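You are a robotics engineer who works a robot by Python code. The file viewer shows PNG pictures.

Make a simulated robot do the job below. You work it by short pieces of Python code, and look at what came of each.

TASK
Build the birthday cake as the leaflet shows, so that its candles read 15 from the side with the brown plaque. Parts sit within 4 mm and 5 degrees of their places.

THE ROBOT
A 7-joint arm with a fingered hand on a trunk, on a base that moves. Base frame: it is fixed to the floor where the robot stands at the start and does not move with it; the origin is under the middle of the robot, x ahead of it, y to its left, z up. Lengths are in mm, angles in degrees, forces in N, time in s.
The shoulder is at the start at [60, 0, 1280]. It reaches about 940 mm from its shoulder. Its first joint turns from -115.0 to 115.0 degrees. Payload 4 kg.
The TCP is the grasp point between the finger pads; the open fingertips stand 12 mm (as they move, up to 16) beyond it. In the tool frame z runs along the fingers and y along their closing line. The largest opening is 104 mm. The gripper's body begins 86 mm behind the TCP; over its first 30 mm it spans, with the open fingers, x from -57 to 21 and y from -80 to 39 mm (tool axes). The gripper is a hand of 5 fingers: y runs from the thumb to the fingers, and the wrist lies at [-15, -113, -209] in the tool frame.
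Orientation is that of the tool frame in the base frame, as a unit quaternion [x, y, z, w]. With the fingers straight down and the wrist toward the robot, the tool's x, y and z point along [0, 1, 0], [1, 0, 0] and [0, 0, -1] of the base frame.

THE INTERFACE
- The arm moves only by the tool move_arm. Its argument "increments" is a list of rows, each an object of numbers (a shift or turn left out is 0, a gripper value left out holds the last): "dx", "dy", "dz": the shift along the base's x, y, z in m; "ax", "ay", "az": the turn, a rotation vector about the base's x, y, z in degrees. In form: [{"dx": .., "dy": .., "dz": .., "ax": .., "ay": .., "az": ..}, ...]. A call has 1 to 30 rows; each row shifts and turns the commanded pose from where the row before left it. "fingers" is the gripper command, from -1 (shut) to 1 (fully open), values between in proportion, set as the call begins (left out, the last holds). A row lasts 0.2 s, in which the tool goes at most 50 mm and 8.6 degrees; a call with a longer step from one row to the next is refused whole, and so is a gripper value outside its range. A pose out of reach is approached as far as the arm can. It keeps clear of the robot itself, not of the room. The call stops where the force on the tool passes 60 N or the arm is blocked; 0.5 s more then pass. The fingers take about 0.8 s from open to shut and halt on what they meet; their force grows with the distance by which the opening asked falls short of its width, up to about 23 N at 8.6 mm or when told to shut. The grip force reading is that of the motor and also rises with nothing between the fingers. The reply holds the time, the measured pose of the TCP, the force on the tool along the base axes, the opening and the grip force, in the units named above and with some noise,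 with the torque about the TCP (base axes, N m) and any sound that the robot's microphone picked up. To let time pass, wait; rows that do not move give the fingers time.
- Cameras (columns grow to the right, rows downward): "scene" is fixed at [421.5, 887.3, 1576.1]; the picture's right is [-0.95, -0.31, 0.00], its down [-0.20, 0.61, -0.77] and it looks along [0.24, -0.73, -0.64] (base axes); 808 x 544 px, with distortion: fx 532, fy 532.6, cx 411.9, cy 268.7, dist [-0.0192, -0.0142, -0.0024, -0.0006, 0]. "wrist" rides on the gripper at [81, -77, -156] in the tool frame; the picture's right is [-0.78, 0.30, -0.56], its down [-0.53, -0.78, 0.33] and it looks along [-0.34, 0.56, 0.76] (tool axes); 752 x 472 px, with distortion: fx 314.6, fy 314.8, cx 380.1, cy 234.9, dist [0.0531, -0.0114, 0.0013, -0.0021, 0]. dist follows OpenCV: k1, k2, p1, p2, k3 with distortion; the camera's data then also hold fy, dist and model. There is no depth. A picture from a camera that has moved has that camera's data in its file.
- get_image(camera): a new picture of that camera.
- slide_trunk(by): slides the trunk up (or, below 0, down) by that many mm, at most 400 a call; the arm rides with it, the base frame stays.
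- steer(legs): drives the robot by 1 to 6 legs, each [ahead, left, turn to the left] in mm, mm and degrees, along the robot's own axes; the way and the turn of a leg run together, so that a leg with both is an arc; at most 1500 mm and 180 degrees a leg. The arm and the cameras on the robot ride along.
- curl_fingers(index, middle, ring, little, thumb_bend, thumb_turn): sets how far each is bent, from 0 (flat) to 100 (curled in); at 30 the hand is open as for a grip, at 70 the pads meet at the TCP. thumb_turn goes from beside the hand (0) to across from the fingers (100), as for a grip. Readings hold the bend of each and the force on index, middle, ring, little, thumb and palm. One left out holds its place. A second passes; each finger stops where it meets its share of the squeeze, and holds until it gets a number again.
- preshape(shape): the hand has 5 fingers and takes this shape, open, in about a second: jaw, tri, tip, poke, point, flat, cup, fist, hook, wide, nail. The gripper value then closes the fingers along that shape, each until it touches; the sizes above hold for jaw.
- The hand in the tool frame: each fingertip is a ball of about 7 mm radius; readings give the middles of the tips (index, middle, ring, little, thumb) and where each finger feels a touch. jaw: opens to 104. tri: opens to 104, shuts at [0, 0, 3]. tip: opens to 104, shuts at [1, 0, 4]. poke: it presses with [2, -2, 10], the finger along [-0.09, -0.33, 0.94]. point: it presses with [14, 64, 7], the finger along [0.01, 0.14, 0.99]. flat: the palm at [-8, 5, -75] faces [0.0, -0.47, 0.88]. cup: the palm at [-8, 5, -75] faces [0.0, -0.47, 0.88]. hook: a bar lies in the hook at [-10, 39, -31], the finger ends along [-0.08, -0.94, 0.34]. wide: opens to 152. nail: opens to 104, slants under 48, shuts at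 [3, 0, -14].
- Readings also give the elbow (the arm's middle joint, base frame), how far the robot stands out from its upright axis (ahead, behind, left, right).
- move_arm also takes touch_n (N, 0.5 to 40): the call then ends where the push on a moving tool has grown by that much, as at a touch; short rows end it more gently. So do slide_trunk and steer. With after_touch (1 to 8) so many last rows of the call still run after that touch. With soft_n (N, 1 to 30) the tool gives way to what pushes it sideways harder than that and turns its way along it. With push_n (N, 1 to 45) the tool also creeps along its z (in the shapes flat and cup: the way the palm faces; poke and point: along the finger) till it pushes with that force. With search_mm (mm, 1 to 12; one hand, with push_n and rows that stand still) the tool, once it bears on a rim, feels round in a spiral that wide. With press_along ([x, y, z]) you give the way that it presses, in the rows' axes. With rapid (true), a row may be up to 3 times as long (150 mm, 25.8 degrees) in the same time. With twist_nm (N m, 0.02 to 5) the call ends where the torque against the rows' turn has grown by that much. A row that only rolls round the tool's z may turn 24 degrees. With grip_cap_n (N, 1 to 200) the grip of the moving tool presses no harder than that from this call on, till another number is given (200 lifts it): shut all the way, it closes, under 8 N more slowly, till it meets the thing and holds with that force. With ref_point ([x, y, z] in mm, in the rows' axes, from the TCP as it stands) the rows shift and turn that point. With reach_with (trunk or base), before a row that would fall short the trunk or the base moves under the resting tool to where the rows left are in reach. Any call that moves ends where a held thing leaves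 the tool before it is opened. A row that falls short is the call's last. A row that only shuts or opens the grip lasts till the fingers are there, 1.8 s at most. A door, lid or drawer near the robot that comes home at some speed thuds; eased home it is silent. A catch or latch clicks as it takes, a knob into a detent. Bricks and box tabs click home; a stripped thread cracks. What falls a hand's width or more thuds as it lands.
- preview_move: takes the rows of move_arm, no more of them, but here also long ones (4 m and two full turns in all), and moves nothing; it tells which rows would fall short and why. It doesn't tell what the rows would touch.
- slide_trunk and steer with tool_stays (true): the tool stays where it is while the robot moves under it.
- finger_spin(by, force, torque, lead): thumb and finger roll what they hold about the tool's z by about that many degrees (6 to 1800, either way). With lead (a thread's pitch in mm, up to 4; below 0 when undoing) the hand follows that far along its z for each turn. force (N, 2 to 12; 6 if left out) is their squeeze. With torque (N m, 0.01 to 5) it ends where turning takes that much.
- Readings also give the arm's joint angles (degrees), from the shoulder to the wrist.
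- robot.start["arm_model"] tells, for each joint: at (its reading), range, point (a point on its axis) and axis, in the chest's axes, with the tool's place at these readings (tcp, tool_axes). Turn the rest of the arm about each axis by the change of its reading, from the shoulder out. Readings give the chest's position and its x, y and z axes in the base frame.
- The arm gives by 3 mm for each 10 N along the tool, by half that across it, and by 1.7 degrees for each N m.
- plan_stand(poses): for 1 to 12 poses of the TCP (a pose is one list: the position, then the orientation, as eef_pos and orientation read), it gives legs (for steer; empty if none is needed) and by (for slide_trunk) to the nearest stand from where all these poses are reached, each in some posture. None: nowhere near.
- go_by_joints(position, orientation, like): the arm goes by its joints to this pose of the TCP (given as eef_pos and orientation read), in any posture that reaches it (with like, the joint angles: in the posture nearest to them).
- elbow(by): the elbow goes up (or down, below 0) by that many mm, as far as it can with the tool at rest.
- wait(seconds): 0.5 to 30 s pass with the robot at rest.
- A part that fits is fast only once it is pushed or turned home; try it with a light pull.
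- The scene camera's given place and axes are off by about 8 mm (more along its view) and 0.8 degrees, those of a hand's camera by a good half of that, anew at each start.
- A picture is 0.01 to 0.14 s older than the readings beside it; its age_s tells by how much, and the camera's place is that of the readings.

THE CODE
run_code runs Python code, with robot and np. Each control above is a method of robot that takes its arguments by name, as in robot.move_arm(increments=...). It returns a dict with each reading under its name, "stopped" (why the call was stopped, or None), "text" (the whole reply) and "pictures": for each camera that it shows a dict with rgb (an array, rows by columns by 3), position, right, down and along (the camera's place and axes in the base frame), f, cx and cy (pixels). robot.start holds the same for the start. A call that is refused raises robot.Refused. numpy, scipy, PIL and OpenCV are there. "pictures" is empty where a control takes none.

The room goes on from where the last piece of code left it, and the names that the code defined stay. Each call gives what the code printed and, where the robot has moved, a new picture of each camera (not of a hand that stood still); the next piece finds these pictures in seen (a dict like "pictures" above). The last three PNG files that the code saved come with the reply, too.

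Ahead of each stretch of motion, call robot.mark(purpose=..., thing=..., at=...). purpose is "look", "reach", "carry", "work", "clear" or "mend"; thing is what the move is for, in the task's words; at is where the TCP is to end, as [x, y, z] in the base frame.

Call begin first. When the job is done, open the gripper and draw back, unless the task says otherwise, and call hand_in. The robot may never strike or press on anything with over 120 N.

Request:
begin()

```text
The code runs in /workdir/runs/start0.
time: 0.0
eef_pos: [333.1, -313.0, 1134.5]
orientation: [0.707, 0.707, 0.0, -0.001]
ft_force: [0.1, 0.3, -0.5]
ft_torque: [-0.01, -0.01, -0.01]
gripper_width: 103.7
gripper_force: 0.0
shape: jaw
bend: [30.0, 30.0, 30.0, 30.0, 30.0, 97.0]
finger forces: [0.0, 0.0, 0.0, 0.1, 0.1, 0.0]
fingertips: [[5.8, 58.2, 3.8], [-11.2, 59.3, 4.5], [-28.1, 58.5, 0.0], [-42.9, 57.3, -18.7], [0.6, -58.7, 2.3]]
joint angles: [42.8, 23.5, -24.7, 116.2, -112.8, -47.0, 65.1]
elbow: [163.5, -95.8, 1599.7]
trunk travel left (down, up): [-860.0, 130.0]
robot x, y, heading: [-0.8, 0.1, 0.0]
stands out: [410.0, 276.0, 276.0, 385.0]
chest position: [1.3, -0.3, 1279.7]
chest axes: [[1.0, 0.0, -0.0007], [0.0, 1.0, 0.0004], [0.0007, -0.0004, 1.0]]
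at 0 s; pictures: scene, wrist
```

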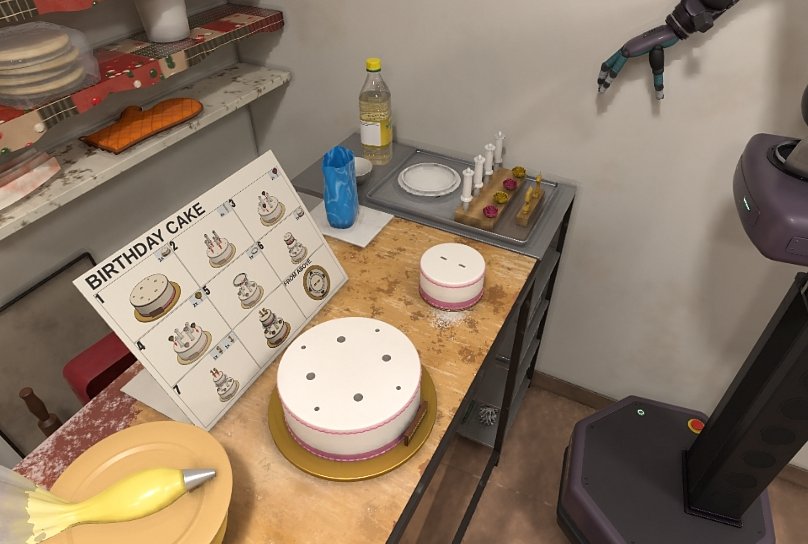

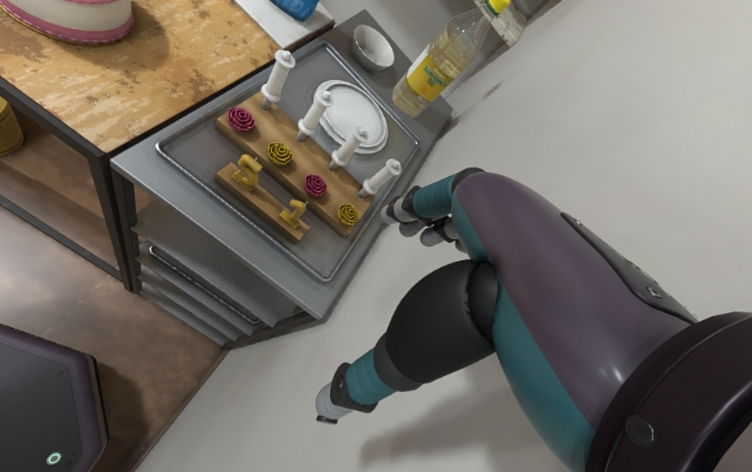

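```python
from PIL import Image
import cv2, json
print(robot.start.keys())
S=robot.start['pictures']
for k,v in S.items():
    print(k,{a:b for a,b in v.items() if a!='rgb'})
print(robot.start['arm_model'])
def crop(im,x0,y0,x1,y1,s,name):
    c=cv2.resize(np.ascontiguousarray(im[y0:y1,x0:x1]),None,fx=s,fy=s,interpolation=cv2.INTER_CUBIC)
    Image.fromarray(c).save(name)
crop(S['scene']['rgb'],60,140,360,440,4,'leaf.png')
crop(S['scene']['rgb'],360,110,600,330,5,'tray.png')
crop(S['wrist']['rgb'],180,20,440,280,4,'tray2.png')
```

```text
dict_keys(['stopped', 'text', 'time', 'eef_pos', 'orientation', 'ft_force', 'ft_torque', 'gripper_width', 'gripper_force', 'shape', 'bend', 'finger forces', 'fingertips', 'joint angles', 'elbow', 'trunk travel left (down, up)', 'robot x, y, heading', 'stands out', 'chest position', 'chest axes', 'pictures', 'arm_model'])
scene {'position': array([ 421.5,  887.3, 1576.1]), 'right': array([-0.9498, -0.3129,  0.    ]), 'down': array([-0.2005,  0.6085, -0.7678]), 'along': array([ 0.2403, -0.7293, -0.6407]), 'f': 532.0, 'cx': 411.9, 'cy': 268.7, 'fy': 532.6, 'dist': array([-0.0192, -0.0142, -0.0024, -0.0006,  0.    ]), 'model': 'radial', 'age_s': 0.038}
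wrist {'position': array([ 257.5, -232.2, 1290.6]), 'right': array([ 0.2957, -0.7765,  0.5564]), 'down': array([-0.7767, -0.5345, -0.3332]), 'along': array([ 0.5561, -0.3337, -0.7612]), 'f': 314.6, 'cx': 380.1, 'cy': 234.9, 'fy': 314.8, 'dist': array([ 0.0531, -0.0114,  0.0013, -0.0021,  0.    ]), 'model': 'radial', 'age_s': 0.025}
{'at': [42.78, 23.53, -24.74, 116.23, -112.82, -47.02, 65.06], 'range': [[-112.0, 112.0], [-18.0, 155.0], [-147.0, 147.0], [2.0, 152.0], [-164.0, 164.0], [-115.0, 115.0], [-172.0, 172.0]], 'point': [[59.1, 0.4, -99.8], [59.1, 0.5, 0.2], [89.8, -28.0, 96.5], [161.4, -94.3, 321.2], [179.8, -168.6, 239.4], [218.9, -326.5, 65.6], [261.0, -326.5, 9.7]], 'axis': [[0.0007, -0.0004, -1.0], [0.6791, 0.734, 0.0002], [0.2923, -0.2708, 0.9172], [0.8986, 0.4059, -0.1666], [0.1642, -0.6633, -0.7301], [-0.7235, 0.4221, -0.5462], [0.6024, -0.0001, -0.7982]], 'slides': [False, False, False, False, False, False, False], 'tcp': [332.5, -311.5, -143.5], 'tool_axes': [[0.0004, 1.0, 0.0002], [1.0, -0.0004, 0.0008], [0.0008, 0.0002, -1.0]]}
at 0 s; pictures: leaf.png, tray.png, tray2.png
```

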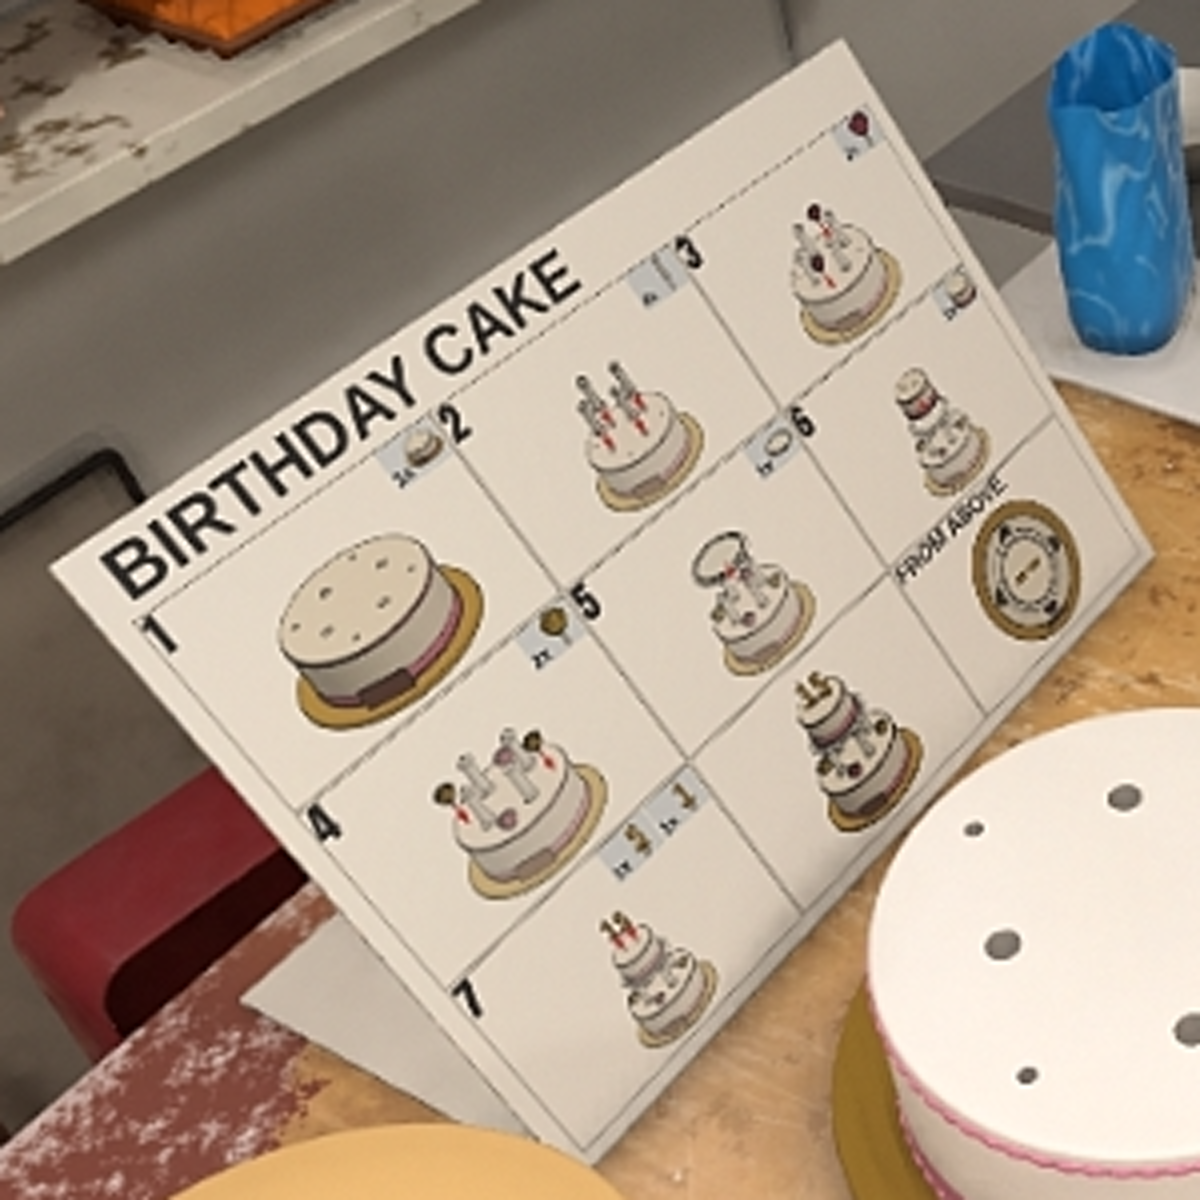

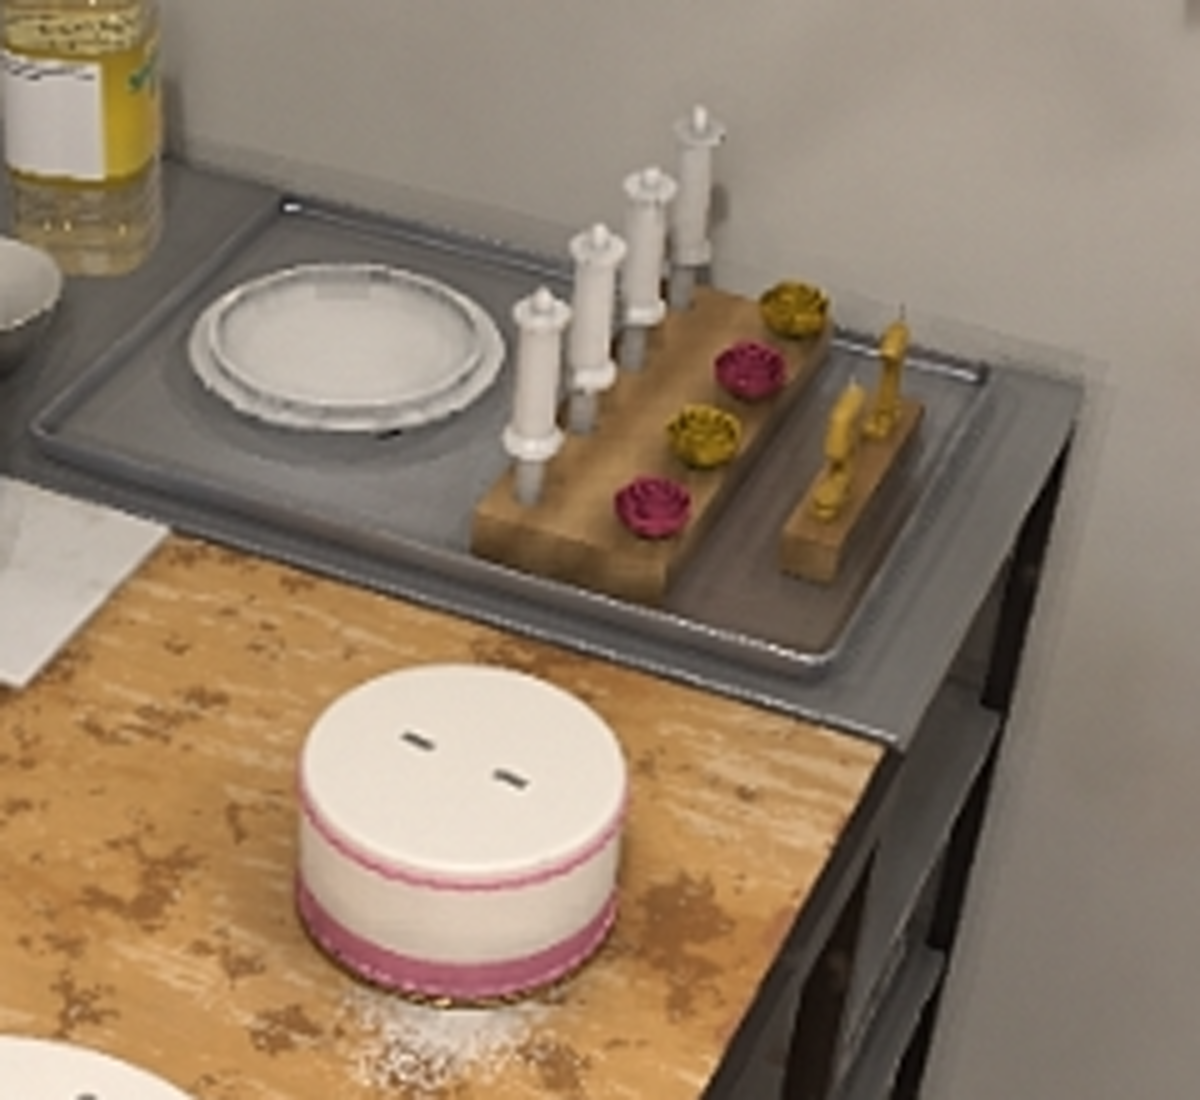

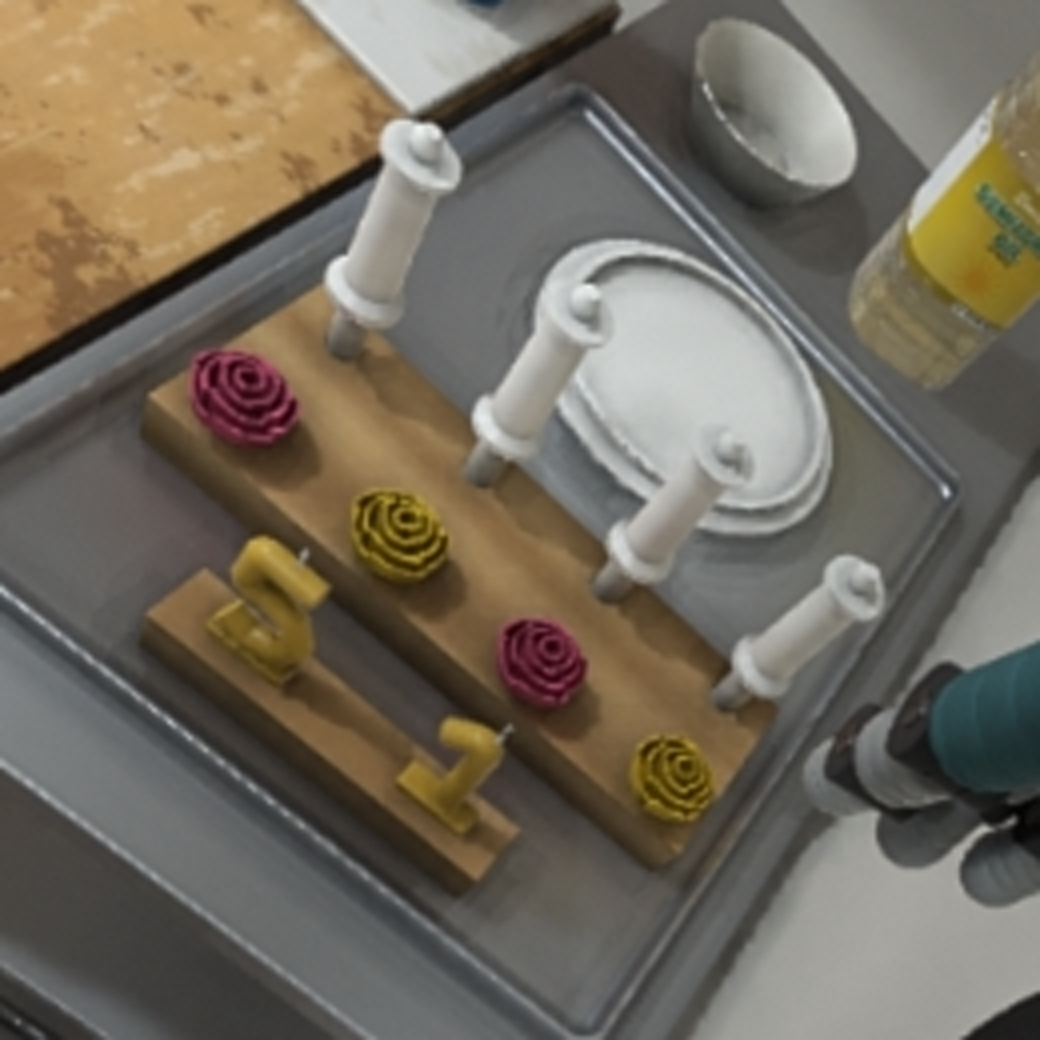

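```python
from scipy.spatial.transform import Rotation as Rot
from scipy.optimize import least_squares
np.set_printoptions(precision=2,suppress=True,linewidth=160)
def avg(cam,n=12):
    ims=[]
    for i in range(n):
        r=robot.get_image(camera=cam)
        p=r['pictures'][cam] if 'pictures' in r else r
        ims.append(p['rgb'].astype(np.float32))
    q=dict(p); q['rgb']=np.clip(np.mean(ims,0)+.5,0,255).astype(np.uint8); q['f32']=np.mean(ims,0)
    return q
sc0=avg('scene',16); wr0=avg('wrist',8)
def KD(c): return np.array([[c['f'],0,c['cx']],[0,c['fy'],c['cy']],[0,0,1.]]),np.array(c['dist'],float)
def RC(c): 
    R=np.array([c['right'],c['down'],c['along']],float).T
    u,s,vt=np.linalg.svd(R); return u@vt
def ray(c,uv):
    K,D=KD(c)
    n=cv2.undistortPointsIter(np.array(uv,float).reshape(-1,1,2),K,D,None,None,(3,50,1e-10)).reshape(-1,2)
    d=np.c_[n,np.ones(len(n))]@RC(c).T
    d/=np.linalg.norm(d,axis=1)[:,None]
    return d[0] if np.ndim(uv)==1 else d
def proj(c,P):
    K,D=KD(c); X=(np.array(P,float).reshape(-1,3)-c['position'])@RC(c)
    uv=cv2.projectPoints(X,np.zeros(3),np.zeros(3),K,D)[0].reshape(-1,2)
    return uv[0] if np.ndim(P)==1 else uv
def onz(c,uv,z):
    d=ray(c,uv); o=np.array(c['position'])
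    if d.ndim==1: return o+d*(z-o[2])/d[2]
    return o+d*((z-o[2])/d[:,2])[:,None]
def tri(obs):
    A=np.zeros((3,3));b=np.zeros(3)
    for c,uv in obs:
        d=ray(c,uv);M=np.eye(3)-np.outer(d,d);A+=M;b+=M@c['position']
    P=np.linalg.solve(A,b)
    return P,[round(float(np.linalg.norm(np.cross(P-c['position'],ray(c,uv)))),1) for c,uv in obs]
src=np.float32([[72,281.5],[270,149.5],[348.5,278],[208,431]])
W,H=1500,1200
M=cv2.getPerspectiveTransform(src,np.float32([[0,0],[W,0],[W,H],[0,H]]))
im=cv2.warpPerspective(sc0['rgb'],M,(W,H),flags=cv2.INTER_LANCZOS4)
Image.fromarray(im).save('leaf.png')
crop(sc0['rgb'],255,300,455,490,6,'cake.png')
print(robot.get_image(camera='scene').keys())
def u1(p): return (360+(p[0]+.5)/5-.5,110+(p[1]+.5)/5-.5)
def u2(p): return (180+(p[0]+.5)/4-.5,20+(p[1]+.5)/4-.5)
pairs={'p1':((543,292),(427,135)),'p2':((600,229),(588,294)),'p3':((652,172),(731,440)),'p4':((700,110),(868,574)),
'r1':((653,497),(250,380)),'r2':((705,425),(405,520)),'r3':((751,360),(548,648)),'r4':((795,298),(685,765)),
'blk1':((665,570),(148,400)),'corner':((905,745),(-275,555)),'w5':((853,378),(305,552)),'w1':((902,305),(511,727)),
'pb1':((530,500),(343,354)),'pb4':((681,304),(725,706))}
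for k,(a,b) in pairs.items(): print(k,*tri([(sc0,u1(a)),(wr0,u2(b))]))
```

```text
dict_keys(['stopped', 'text', 'taken', 'pictures'])
p1 [ 631.69 -152.02  988.79] [0.3, 0.3]
p2 [ 620.78 -217.29  989.48] [0.3, 0.3]
p3 [ 609.81 -281.75  989.29] [0.4, 0.4]
p4 [ 599.12 -347.64  991.95] [0.7, 0.7]
r1 [ 573.82 -142.14  901.61] [3.2, 3.2]
r2 [ 562.19 -207.6   903.26] [2.8, 2.8]
r3 [ 551.73 -272.84  903.78] [2.5, 2.5]
r4 [ 541.48 -338.89  905.32] [3.1, 3.1]
blk1 [ 560.52 -118.92  878.21] [2.1, 2.1]
corner [442.97 -64.26 849.14] [5.7, 5.7]
w5 [ 495.72 -194.1   948.14] [1.8, 1.8]
w1 [ 484.21 -270.94  947.09] [2.4, 2.4]
pb1 [ 632.05 -153.86  879.19] [1.7, 1.7]
pb4 [ 599.   -351.01  883.11] [0.7, 0.7]
at 0 s; pictures: leaf.png, cake.png
```

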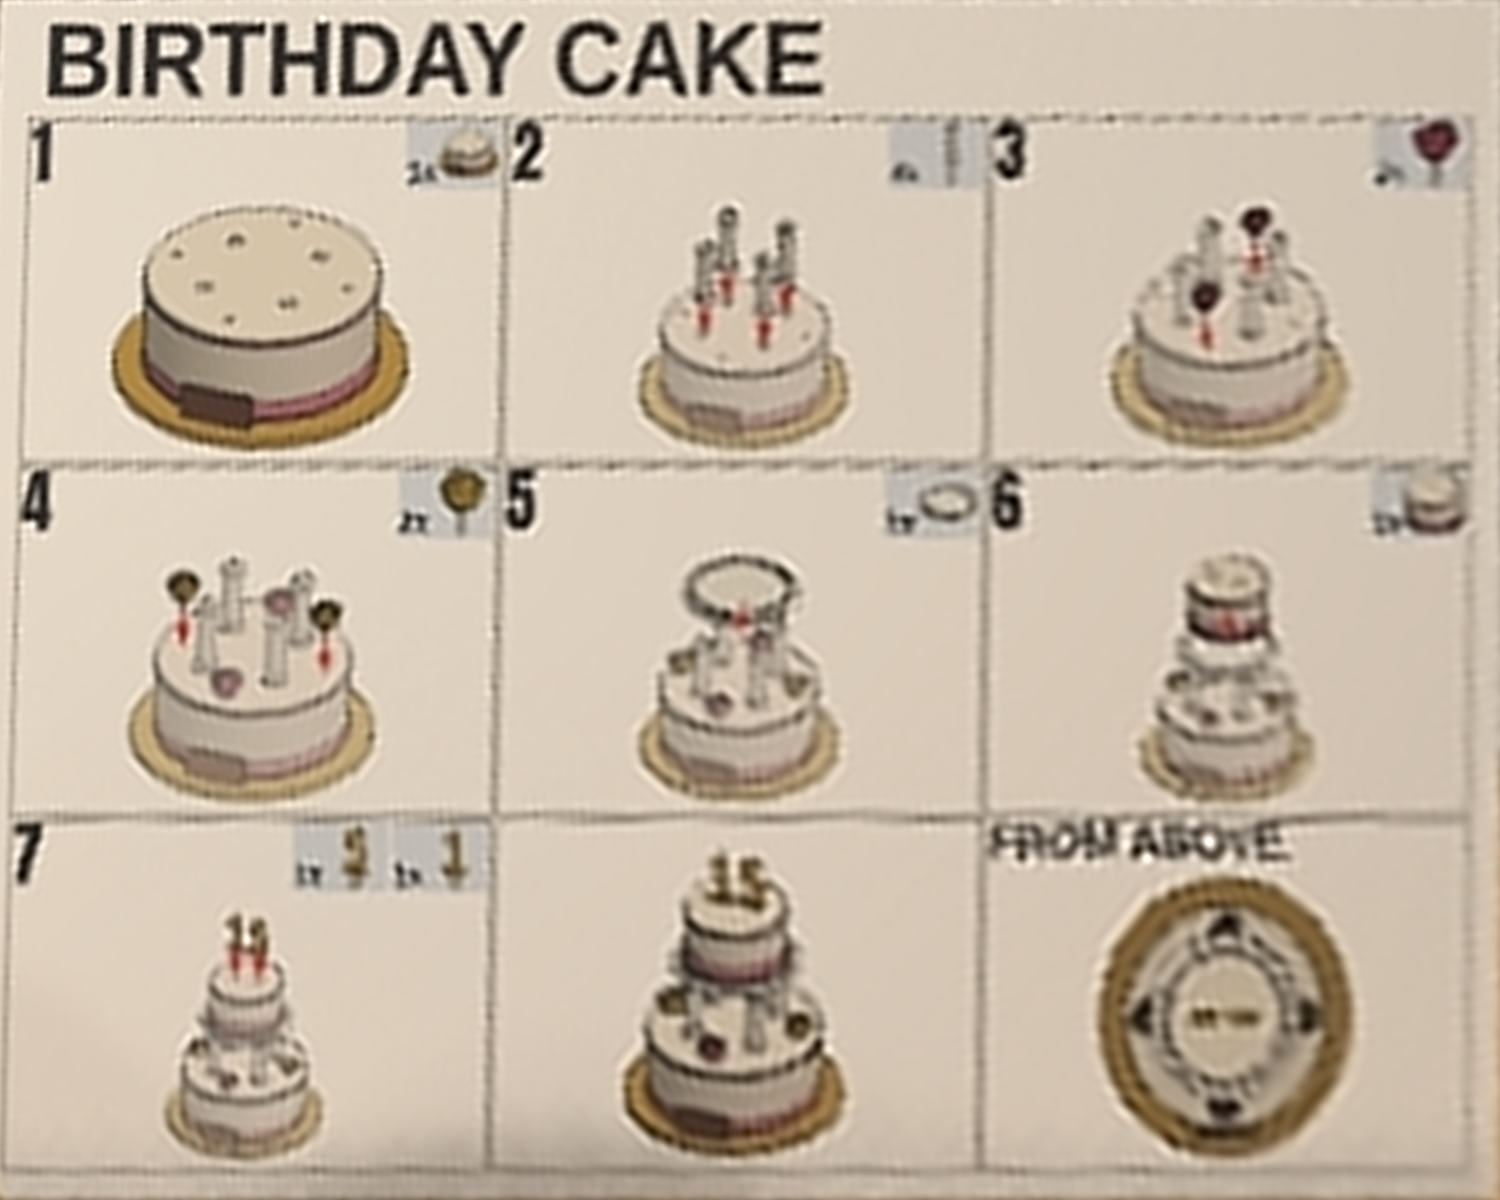

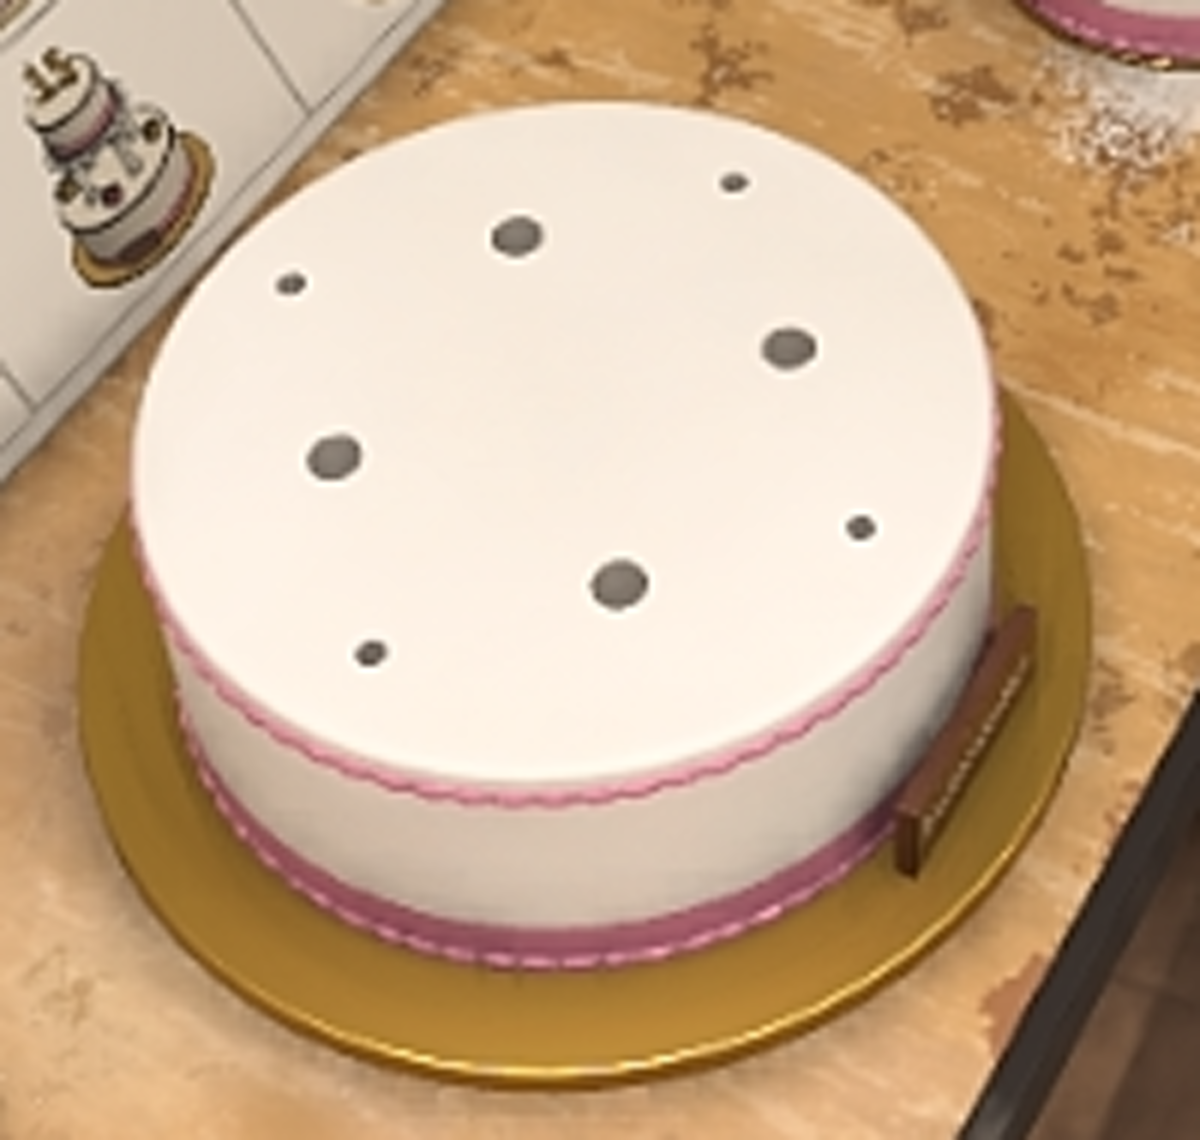

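```python
def u3(p): return (255+(p[0]+.5)/6-.5,300+(p[1]+.5)/6-.5)
def blob(im,uv,r=6,dark=True):
    g=im.astype(float).mean(2); x,y=int(round(uv[0])),int(round(uv[1]))
    w=g[y-r:y+r+1,x-r:x+r+1]; bg=np.median(np.r_[w[0],w[-1],w[:,0],w[:,-1]])
    m=np.clip((bg-w) if dark else (w-bg),0,None); m=np.clip(m/ (0.6*m.max()),0,1); m[m<.15]=0
    yy,xx=np.mgrid[y-r:y+r+1,x-r:x+r+1]
    return np.array([(m*xx).sum()/m.sum(),(m*yy).sum()/m.sum()])
big=[(517,236),(789,347),(619,584),(334,457)]; small=[(734,182),(861,527),(371,653),(291,284)]
bigS=np.array([blob(sc0['f32'],u3(p),8) for p in big]); smallS=np.array([blob(sc0['f32'],u3(p),6) for p in small])
def circ(P):
    A=np.c_[2*P[:,0],2*P[:,1],np.ones(len(P))]; s=np.linalg.lstsq(A,(P[:,:2]**2).sum(1),rcond=None)[0]
    r=np.sqrt(s[2]+s[0]**2+s[1]**2); return s[:2],r,np.std(np.linalg.norm(P[:,:2]-s[:2],axis=1))
board=[u3(p) for p in [(80,690),(130,880),(300,1030),(560,1076),(800,1020),(1000,860),(1090,640),(1050,460)]]
top=[u3(p) for p in [(135,470),(250,220),(600,100),(900,200),(993,400),(850,690),(540,780),(250,690)]]
print('board',circ(onz(sc0,board,855)))
for z in (920,930,940,950):
    B=onz(sc0,bigS,z);Sm=onz(sc0,smallS,z)
    print(z,circ(B),circ(Sm),circ(onz(sc0,top,z)))
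print(onz(sc0,bigS,935),onz(sc0,smallS,935))
print('plaque',onz(sc0,[u3((912,875)),u3((1032,660))],855))
ttop=[u1(p) for p in [(302,770),(350,695),(465,663),(580,700),(626,780),(560,855),(460,873),(350,840)]]
tbot=[u1(p) for p in [(300,915),(345,975),(455,1007),(560,985),(615,925)]]
print('tierbot',circ(onz(sc0,tbot,850)))
for z in (900,910,920,930): print(z,circ(onz(sc0,ttop,z)),onz(sc0,[u1((418,741)),u1((511,778))],z).ravel())
pl=[u1(p) for p in [(190,350),(250,287),(350,265),(450,290),(504,350),(450,410),(350,428),(240,405)]]
pl2=[u2(p) for p in [(540,300),(610,240),(720,275),(800,365),(831,460),(800,520),(740,533),(610,470)]]
for z in (860,870,880): print(z,circ(onz(sc0,pl,z)),circ(onz(wr0,pl2,z)))
crop(sc0['rgb'],390,150,475,210,14,'a.png')
crop(wr0['rgb'],300,65,400,165,12,'b.png')
crop(wr0['rgb'],205,140,325,250,10,'c.png')
```

```text
board (array([678.75, 416.75]), np.float64(136.55716225190938), np.float64(0.7167385282723295))
920 (array([686.95, 400.59]), np.float64(61.22701612791812), np.float64(0.21164980478434064)) (array([686.93, 400.46]), np.float64(88.77587387663289), np.float64(0.0689197148442337)) (array([685.3, 401.5]), np.float64(113.53749786082612), np.float64(1.5300464480418512))
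930 (array([682.91, 408.  ]), np.float64(60.29381972297664), np.float64(0.2084239275585686)) (array([682.88, 407.88]), np.float64(87.42278937919633), np.float64(0.06786926956384086)) (array([681.28, 408.9 ]), np.float64(111.80700711458648), np.float64(1.506726124188161))
940 (array([678.86, 415.42]), np.float64(59.360623318037945), np.float64(0.20519805033277086)) (array([678.83, 415.3 ]), np.float64(86.06970488176408), np.float64(0.06681882428349031)) (array([677.26, 416.31]), np.float64(110.07651636834501), np.float64(1.4834058003344548))
950 (array([674.81, 422.84]), np.float64(58.427426913104135), np.float64(0.20197217310695245)) (array([674.79, 422.72]), np.float64(84.71662038433237), np.float64(0.065768379003134)) (array([673.24, 423.71]), np.float64(108.34602562210551), np.float64(1.4600854764807178))
[[715.93 362.97 935.  ]
 [632.43 376.97 935.  ]
 [645.54 460.24 935.  ]
 [729.07 446.81 935.  ]] [[667.49 325.81 935.  ]
 [595.33 425.66 935.  ]
 [694.13 497.38 935.  ]
 [766.41 397.64 935.  ]]
plaque [[568.59 466.46 855.  ]
 [558.75 395.09 855.  ]]
tierbot (array([598.59,  96.25]), np.float64(65.29657509897275), np.float64(0.4388371228159902))
900 (array([603.74,  73.44]), np.float64(65.64492844398184), np.float64(1.0565205354555216)) [625.4   64.99 900.   583.67  76.16 900.  ]
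910 (array([601.04,  85.48]), np.float64(64.67399325032018), np.float64(1.0408938450933927)) [622.39  77.16 910.   581.27  88.16 910.  ]
920 (array([598.35,  97.52]), np.float64(63.70305805664856), np.float64(1.025267154730984)) [619.37  89.32 920.   578.87 100.16 920.  ]
930 (array([595.65, 109.56]), np.float64(62.73212286298497), np.float64(1.009640464368377)) [616.35 101.48 930.   576.47 112.15 930.  ]
860 (array([ 762.99, -294.14]), np.float64(82.48377598588256), np.float64(1.520881833527313)) (array([ 775.17, -274.57]), np.float64(82.43125266286546), np.float64(0.9726453389397814))
870 (array([ 758.22, -277.65]), np.float64(81.33192881389898), np.float64(1.4996434333945627)) (array([ 763.15, -273.59]), np.float64(80.51691795170227), np.float64(0.950057198230536))
880 (array([ 753.45, -261.15]), np.float64(80.18008164191592), np.float64(1.4784050332617098)) (array([ 751.13, -272.61]), np.float64(78.60258324052616), np.float64(0.9274690575213428))
at 0 s; pictures: a.png, b.png, c.png
```

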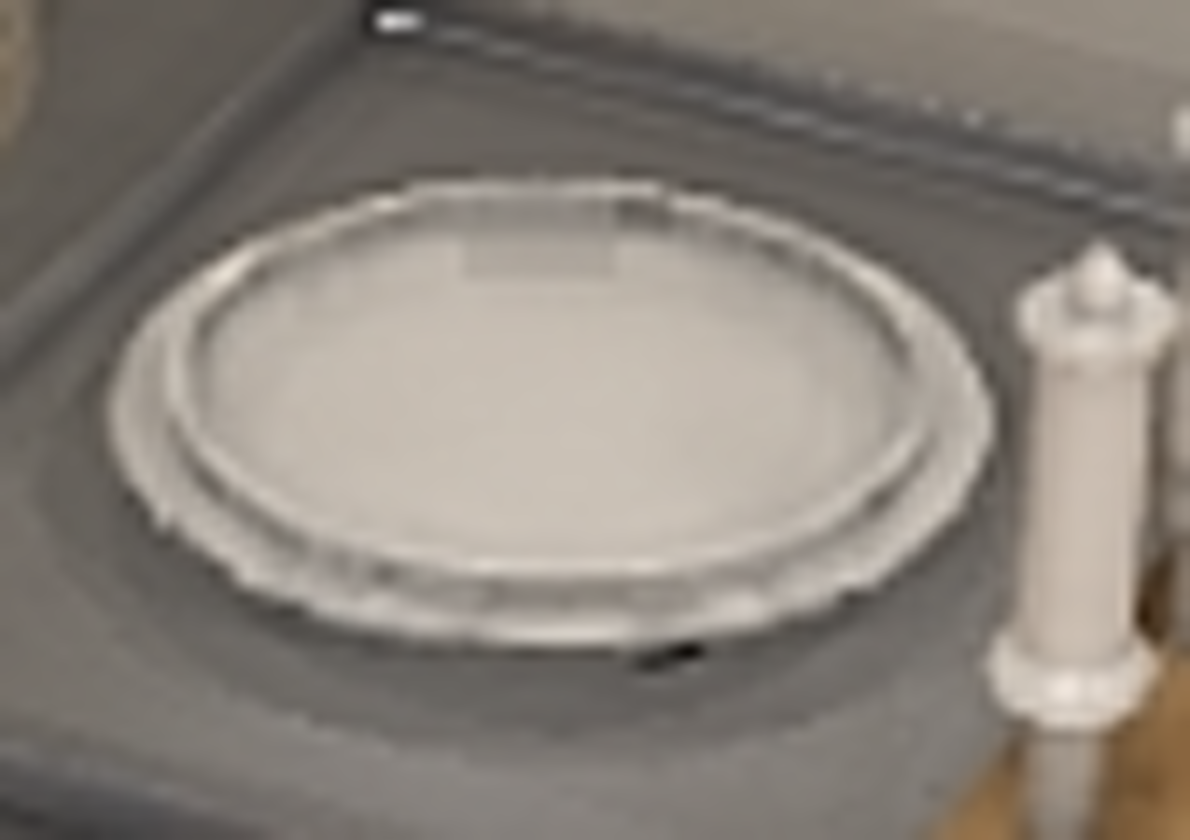

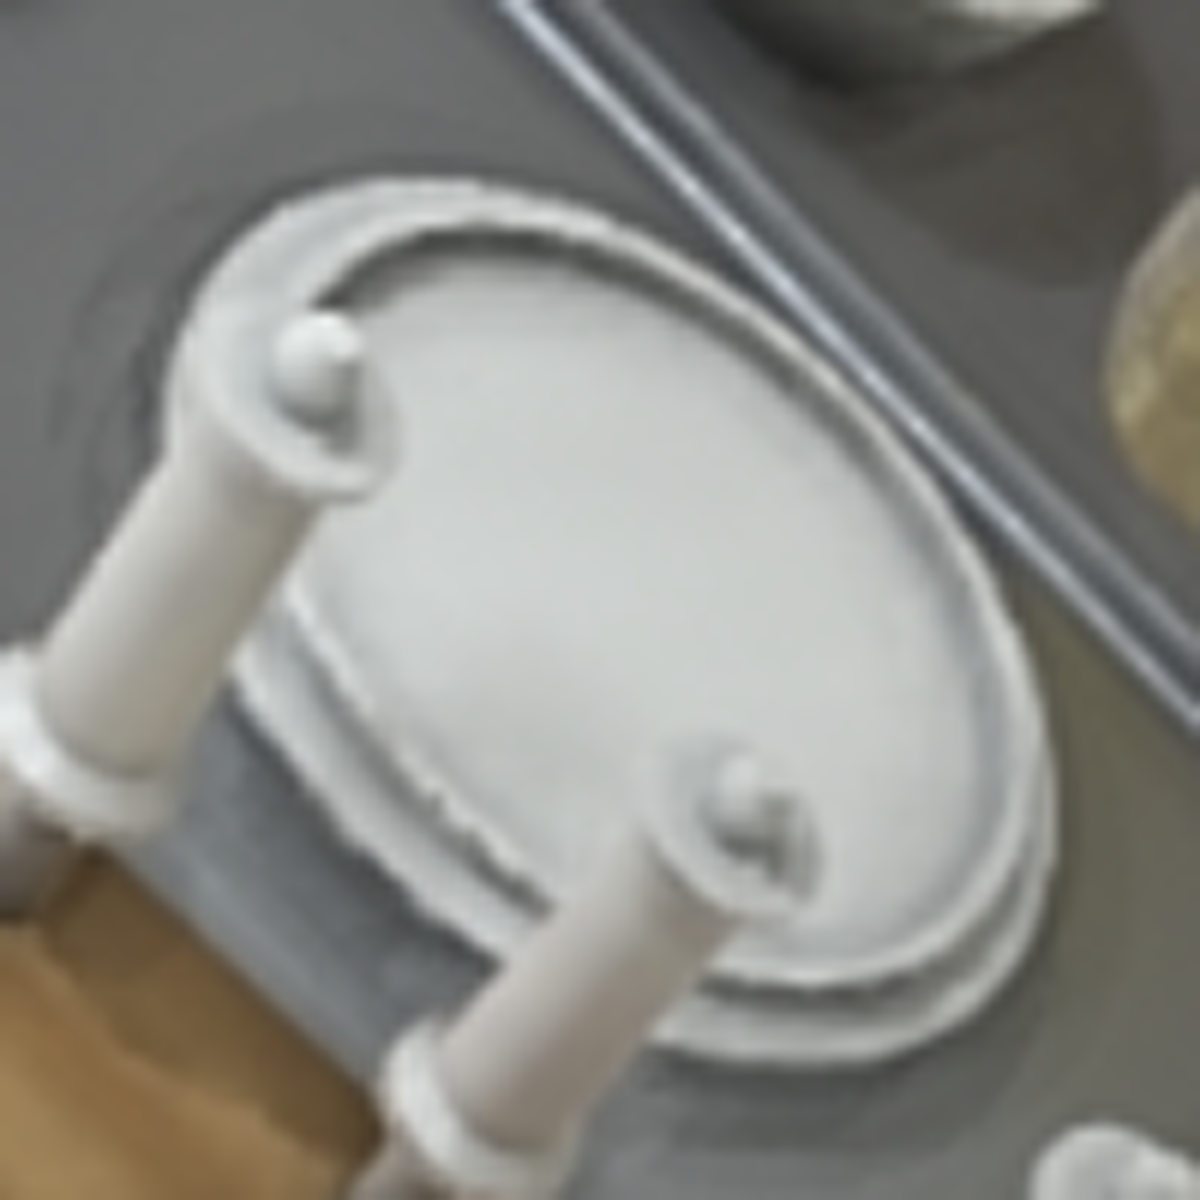

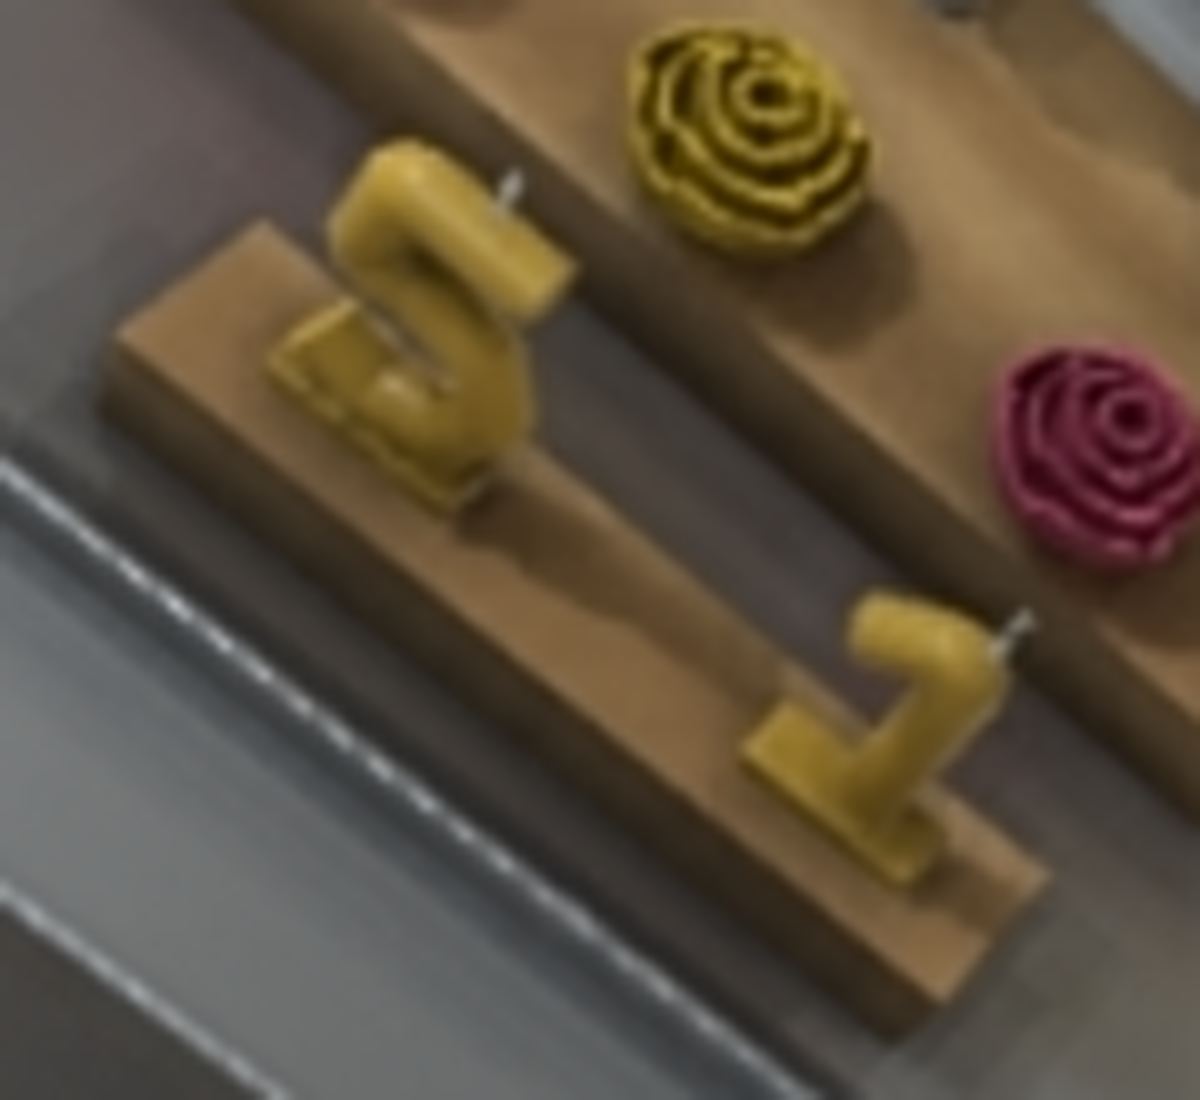

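```python
print('table edge',onz(sc0,[(536,259),(386,540)],850))
print('trolley corners',onz(sc0,[(577,188),(541,259),(358,133)],850), onz(wr0,[(322,318),(111,160),(453,113)],850))
print('leaflet bottom',onz(sc0,[(348.5,278),(208,431)],850))
print('vase',onz(sc0,(342,220),860),'bottle',onz(sc0,(377,157),850),'bowl',onz(wr0,(372,50),880))
print('floor/wall',onz(sc0,[(535,385),(610,408),(807,490)],0))
print('base',onz(sc0,[(575,425),(632,396),(558,495),(715,412)],250))
def Rdown(yaw): return Rot.from_euler('z',yaw,degrees=True)*Rot.from_matrix(np.array([[0,1,0],[1,0,0],[0,0,-1.]]).T)
def pose(p,R): return list(map(float,p))+list(map(float,R.as_quat()))
poses=[pose((599,-348,1040),Rdown(-10)),pose((760,-275,880),Rdown(-10)),pose((729,447,1040),Rdown(0)),pose((766,398,950),Rdown(80)),pose((694,497,950),Rdown(-10)),pose((667,326,950),Rdown(-10)),pose((680,412,1200),Rdown(-10)),pose((484,-271,920),Rdown(-10))]
r=robot.plan_stand(poses=poses); print(r)
```

```text
table edge [[447.01 -54.97 850.  ]
 [550.23 606.22 850.  ]]
trolley corners [[ 387.15 -385.16  850.  ]
 [ 436.62  -58.37  850.  ]
 [1053.6  -503.27  850.  ]] [[ 395.82 -385.86  850.  ]
 [ 446.95  -66.53  850.  ]
 [1062.51 -500.07  850.  ]]
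leaflet bottom [[809.98 131.01 850.  ]
 [872.85 538.12 850.  ]]
vase [902.67 -46.23 860.  ] bottle [ 942.98 -378.38  850.  ] bowl [ 961.99 -235.74  880.  ]
floor/wall [[ 374.16 -414.81    0.  ]
 [ 106.22 -395.16    0.  ]
 [-505.44 -262.29   -0.  ]]
base [[ 250.36  -99.89  250.  ]
 [  94.12 -257.32  250.  ]
 [ 272.58  128.88  250.  ]
 [-143.79 -271.82  250.  ]]
{'stopped': None, 'text': 'legs: [[150.0, 75.0, 0.0]]\nby: -100.0', 'legs': [[150.0, 75.0, 0.0]], 'by': -100.0, 'pictures': {}}
at 0 s; pictures: scene, wrist
```

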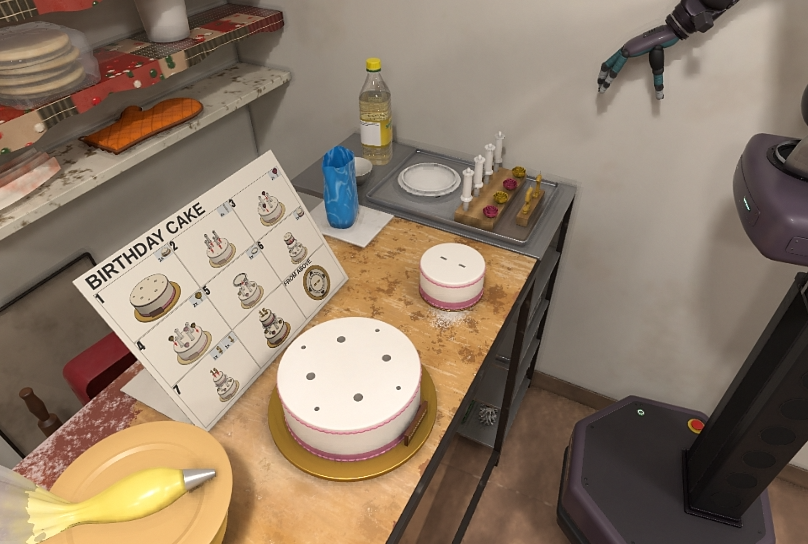

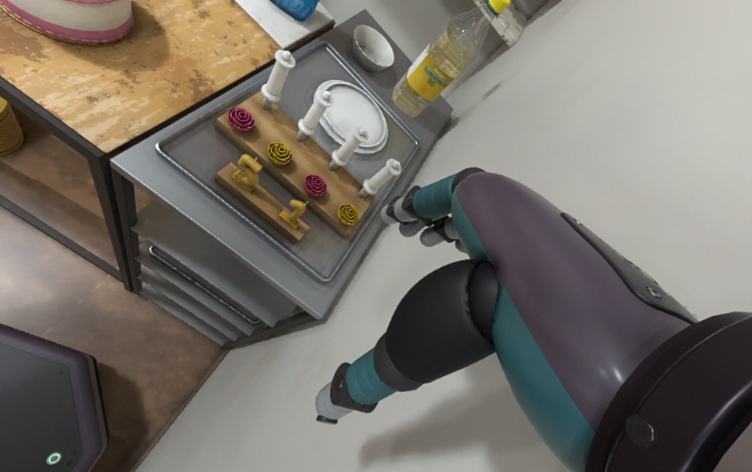

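```python
AM=robot.start['arm_model']
q0=np.array(AM['at']);PT=np.array(AM['point']);AX=np.array(AM['axis']);AX/=np.linalg.norm(AX,axis=1)[:,None];RG=np.array(AM['range'])
T0=np.array(AM['tcp']);R0=np.array(AM['tool_axes']).T
def fk(q):
    R=np.eye(3);t=np.zeros(3);el=None
    for i in range(7):
        if i==3: el=R@PT[3]+t
        Ri=Rot.from_rotvec(AX[i]*np.radians(q[i]-q0[i])).as_matrix()
        t=R@(PT[i]-Ri@PT[i])+t;R=R@Ri
    return R@T0+t,R@R0,el
def ik(p,R,chest,qs=None,hd=0):
    qs=q0 if qs is None else qs
    Hm=Rot.from_euler('z',-hd,degrees=True)
    pc=Hm.apply(np.array(p)-chest);Rc=(Hm*R).as_matrix()
    def f(q):
        t,Rr,_=fk(q);return np.r_[t-pc,Rot.from_matrix(Rr@Rc.T).as_rotvec()*300,(q-qs)*0.01]
    s=least_squares(f,np.clip(qs,RG[:,0]+2,RG[:,1]-2),bounds=(RG[:,0]+1,RG[:,1]-1))
    return s.x,np.linalg.norm(s.fun[:6])
tests={'p4':((599,-348,960),-20),'p1':((632,-152,960),-20),'holeD':((729,447,1050),10),'roseBack':((766,398,950),-9),'roseBack81':((766,398,950),81),'roseLeft81':((694,497,950),81),'roseFront-99':((595,426,950),-99),'roseRight':((667,326,950),-9),'plate':((760,-275,880),-20),'candle':((680,412,1190),-9),'cand0':((484,-271,920),-9),'r4':((541,-339,890),-9),'tier':((598,96,890),-45),'tier2':((680,412,1100),50)}
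for ch in [(110,100,1280),(130,130,1280),(130,130,1220)]:
    print(ch)
    for k,(p,y) in tests.items():
        q,e=ik(p,Rdown(y),np.array(ch)); w=np.array(p)+Rdown(y).apply([-15,-113,-209])
        print('  ',k,q.round(0),round(e,1),round(np.linalg.norm(w-np.array(ch)-[59,0,0])))
```

```text
(110, 100, 1280)
   p4 [ 43.  64. -15.  79. -94. -29.  78.] 0.0 541
   p1 [ 12.  57. -26. 104. -52. -27.  57.] 0.0 433
   holeD [-24.  55.  17.  77. -67.  28.  75.] 0.0 549
   roseBack [-27.  68.   8.  68. -70.  31.  95.] 0.0 582
   roseBack81 [ -21.   76.   -9.   50. -122.  -50.   81.] 0.0 634
   roseLeft81 [ -31.   72.   -5.   60. -121.  -39.   84.] 0.0 606
   roseFront-99 [-40.  75.  13.  53. -32.  87. 158.] 0.0 626
   roseRight [ -27.   57.    4.   97. -101.   26.  132.] 0.0 463
   plate [  27.   82.  -19.   54. -102.  -21.  107.] 0.0 624
   candle [-25.  36.  20.  84. -55.  48.  81.] 0.0 521
   cand0 [ 47.  61. -17. 101. -74. -41.  38.] 0.0 446
   r4 [ 51.  71. -13.  80. -89. -36.  55.] 0.0 538
   tier [-51.  77. -43. 112. -30. -10. 115.] 0.0 389
   tier2 [ -34.   43.  -11.   89. -120.  -25.  107.] 0.0 500
(130, 130, 1280)
   p4 [ 46.  65. -17.  75. -97. -32.  79.] 0.0 554
   p1 [ 18.  57. -25. 103. -55. -29.  55.] 0.0 434
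   holeD [-24.  51.  14.  85. -71.  24.  81.] 0.0 516
   roseBack [-28.  65.   4.  77. -74.  26. 103.] 0.0 550
   roseBack81 [ -18.   72.   -6.   60. -122.  -47.   75.] 0.0 607
   roseLeft81 [ -27.   67.   -1.   70. -119.  -35.   77.] 0.0 575
   roseFront-99 [-39.  70.  11.  65. -31.  81. 160.] 0.0 592
   roseRight [ -20.   55.   11.  104. -112.   30.  139.] 0.0 432
   plate [  31.   83.  -19.   53. -102.  -23.  104.] 0.0 627
   candle [-22.  31.  20.  92. -56.  45.  83.] 0.0 487
   cand0 [ 53.  62. -16.  97. -81. -42.  41.] 0.0 463
   r4 [ 54.  72. -13.  75. -93. -39.  58.] 0.0 554
   tier [-49.  78. -44. 117. -21. -16. 105.] 0.0 368
   tier2 [ -28.   39.   -7.   96. -118.  -22.  101.] 0.0 469
(130, 130, 1220)
   p4 [  44.   59.  -20.   78. -102.  -36.   87.] 0.0 545
   p1 [ 22.  46. -20. 106. -70. -23.  64.] 0.0 423
   holeD [-19.  45.  21.  85. -63.  30.  71.] 0.0 517
   roseBack [-25.  57.   8.  79. -69.  30.  95.] 0.0 540
   roseBack81 [ -18.   65.   -7.   63. -125.  -50.   79.] 0.0 598
   roseLeft81 [ -29.   60.   -3.   72. -122.  -38.   83.] 0.0 566
   roseFront-99 [-39.  63.  11.  67. -29.  84. 158.] 0.0 582
   roseRight [-25.  45.   4. 107. -97.  24. 128.] 0.0 419
   plate [  29.   75.  -22.   59. -105.  -26.  108.] 0.0 611
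   candle [-20.  27.  24.  88. -50.  51.  75.] 0.0 505
   cand0 [ 52.  53. -17. 101. -89. -41.  49.] 0.0 447
   r4 [ 53.  64. -16.  80. -98. -41.  64.] 0.0 537
   tier [-49.  67. -47. 121. -32. -12. 108.] 0.0 343
   tier2 [ -33.   33.  -13.   94. -128.  -29.  113.] 0.0 477
at 0 s; pictures: none, as the robot has not moved
```

```python
views=[]
def state(r):
    return dict(p=np.array(r['eef_pos'],float),R=Rot.from_quat(r['orientation']),tips=np.array(r['fingertips'],float),w=r['gripper_width'])
def snap(r,name,n=6,scene=False):
    c=avg('wrist',n); c['st']=state(r); c['name']=name; views.append(c)
    if scene: c['scene']=avg('scene',n)
    return c
wr0['st']=state(robot.start); wr0['name']='start'; views.append(wr0)
def show(r,keys=('stopped','time','eef_pos','orientation','ft_force','ft_torque','gripper_width','gripper_force','finger forces','joint angles')):
    print({k:r.get(k) for k in keys})
robot.mark(purpose='reach',thing='pillar',at=[458,-198,1134])
r=robot.steer(legs=[[125,115,0]]); print(r['text'])
r=robot.preshape(shape='tri'); print(r['text'])
c=snap(r,'stand',scene=True)
crop(c['rgb'],0,0,752,472,2,'a.png')
crop(c['scene']['rgb'],480,0,720,200,5,'b.png')
```

```text
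time: 1.9
eef_pos: [461.1, -198.4, 1135.4]
orientation: [0.707, 0.707, -0.001, -0.001]
ft_force: [0.0, -0.1, 0.2]
ft_torque: [0.03, 0.02, -0.04]
gripper_width: 103.7
gripper_force: 0.1
shape: jaw
bend: [30.0, 30.0, 30.0, 30.0, 30.0, 97.0]
finger forces: [0.1, 0.1, 0.0, 0.0, 0.0, 0.0]
fingertips: [[5.8, 58.2, 3.8], [-11.2, 59.3, 4.5], [-28.1, 58.5, 0.0], [-42.9, 57.3, -18.7], [0.6, -58.7, 2.3]]
joint angles: [42.7, 23.5, -24.8, 116.2, -112.9, -47.0, 65.2]
elbow: [288.7, 18.7, 1597.9]
trunk travel left (down, up): [-860.0, 130.0]
robot x, y, heading: [126.6, 115.9, 0.3]
stands out: [411.0, 276.0, 276.0, 384.0]
chest position: [127.6, 115.0, 1279.4]
chest axes: [[1.0, 0.0, -0.001], [0.0, 1.0, 0.0001], [0.001, -0.0001, 1.0]]
time: 2.8
eef_pos: [460.8, -198.5, 1135.5]
orientation: [0.707, 0.707, -0.001, -0.001]
ft_force: [-0.1, 0.0, -0.5]
ft_torque: [-0.04, -0.01, -0.01]
gripper_width: 102.1
gripper_force: 0.0
shape: tri
bend: [31.0, 30.0, 93.0, 92.0, 30.0, 97.0]
finger forces: [0.0, 0.0, 0.0, 0.0, 0.0, 0.0]
fingertips: [[8.0, 58.0, 2.0], [-9.4, 58.7, 4.5], [-24.6, -7.1, -52.2], [-36.5, -8.5, -54.3], [0.6, -58.7, 2.3]]
joint angles: [42.7, 23.5, -24.8, 116.2, -112.9, -47.0, 65.2]
elbow: [288.8, 21.7, 1601.4]
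trunk travel left (down, up): [-860.0, 130.0]
robot x, y, heading: [126.8, 116.2, 0.3]
stands out: [410.0, 276.0, 276.0, 385.0]
chest position: [127.4, 114.9, 1279.4]
chest axes: [[1.0, 0.0, -0.0007], [0.0, 1.0, 0.0004], [0.0007, -0.0004, 1.0]]
at 3 s; pictures: scene, wrist, a.png, b.png
```

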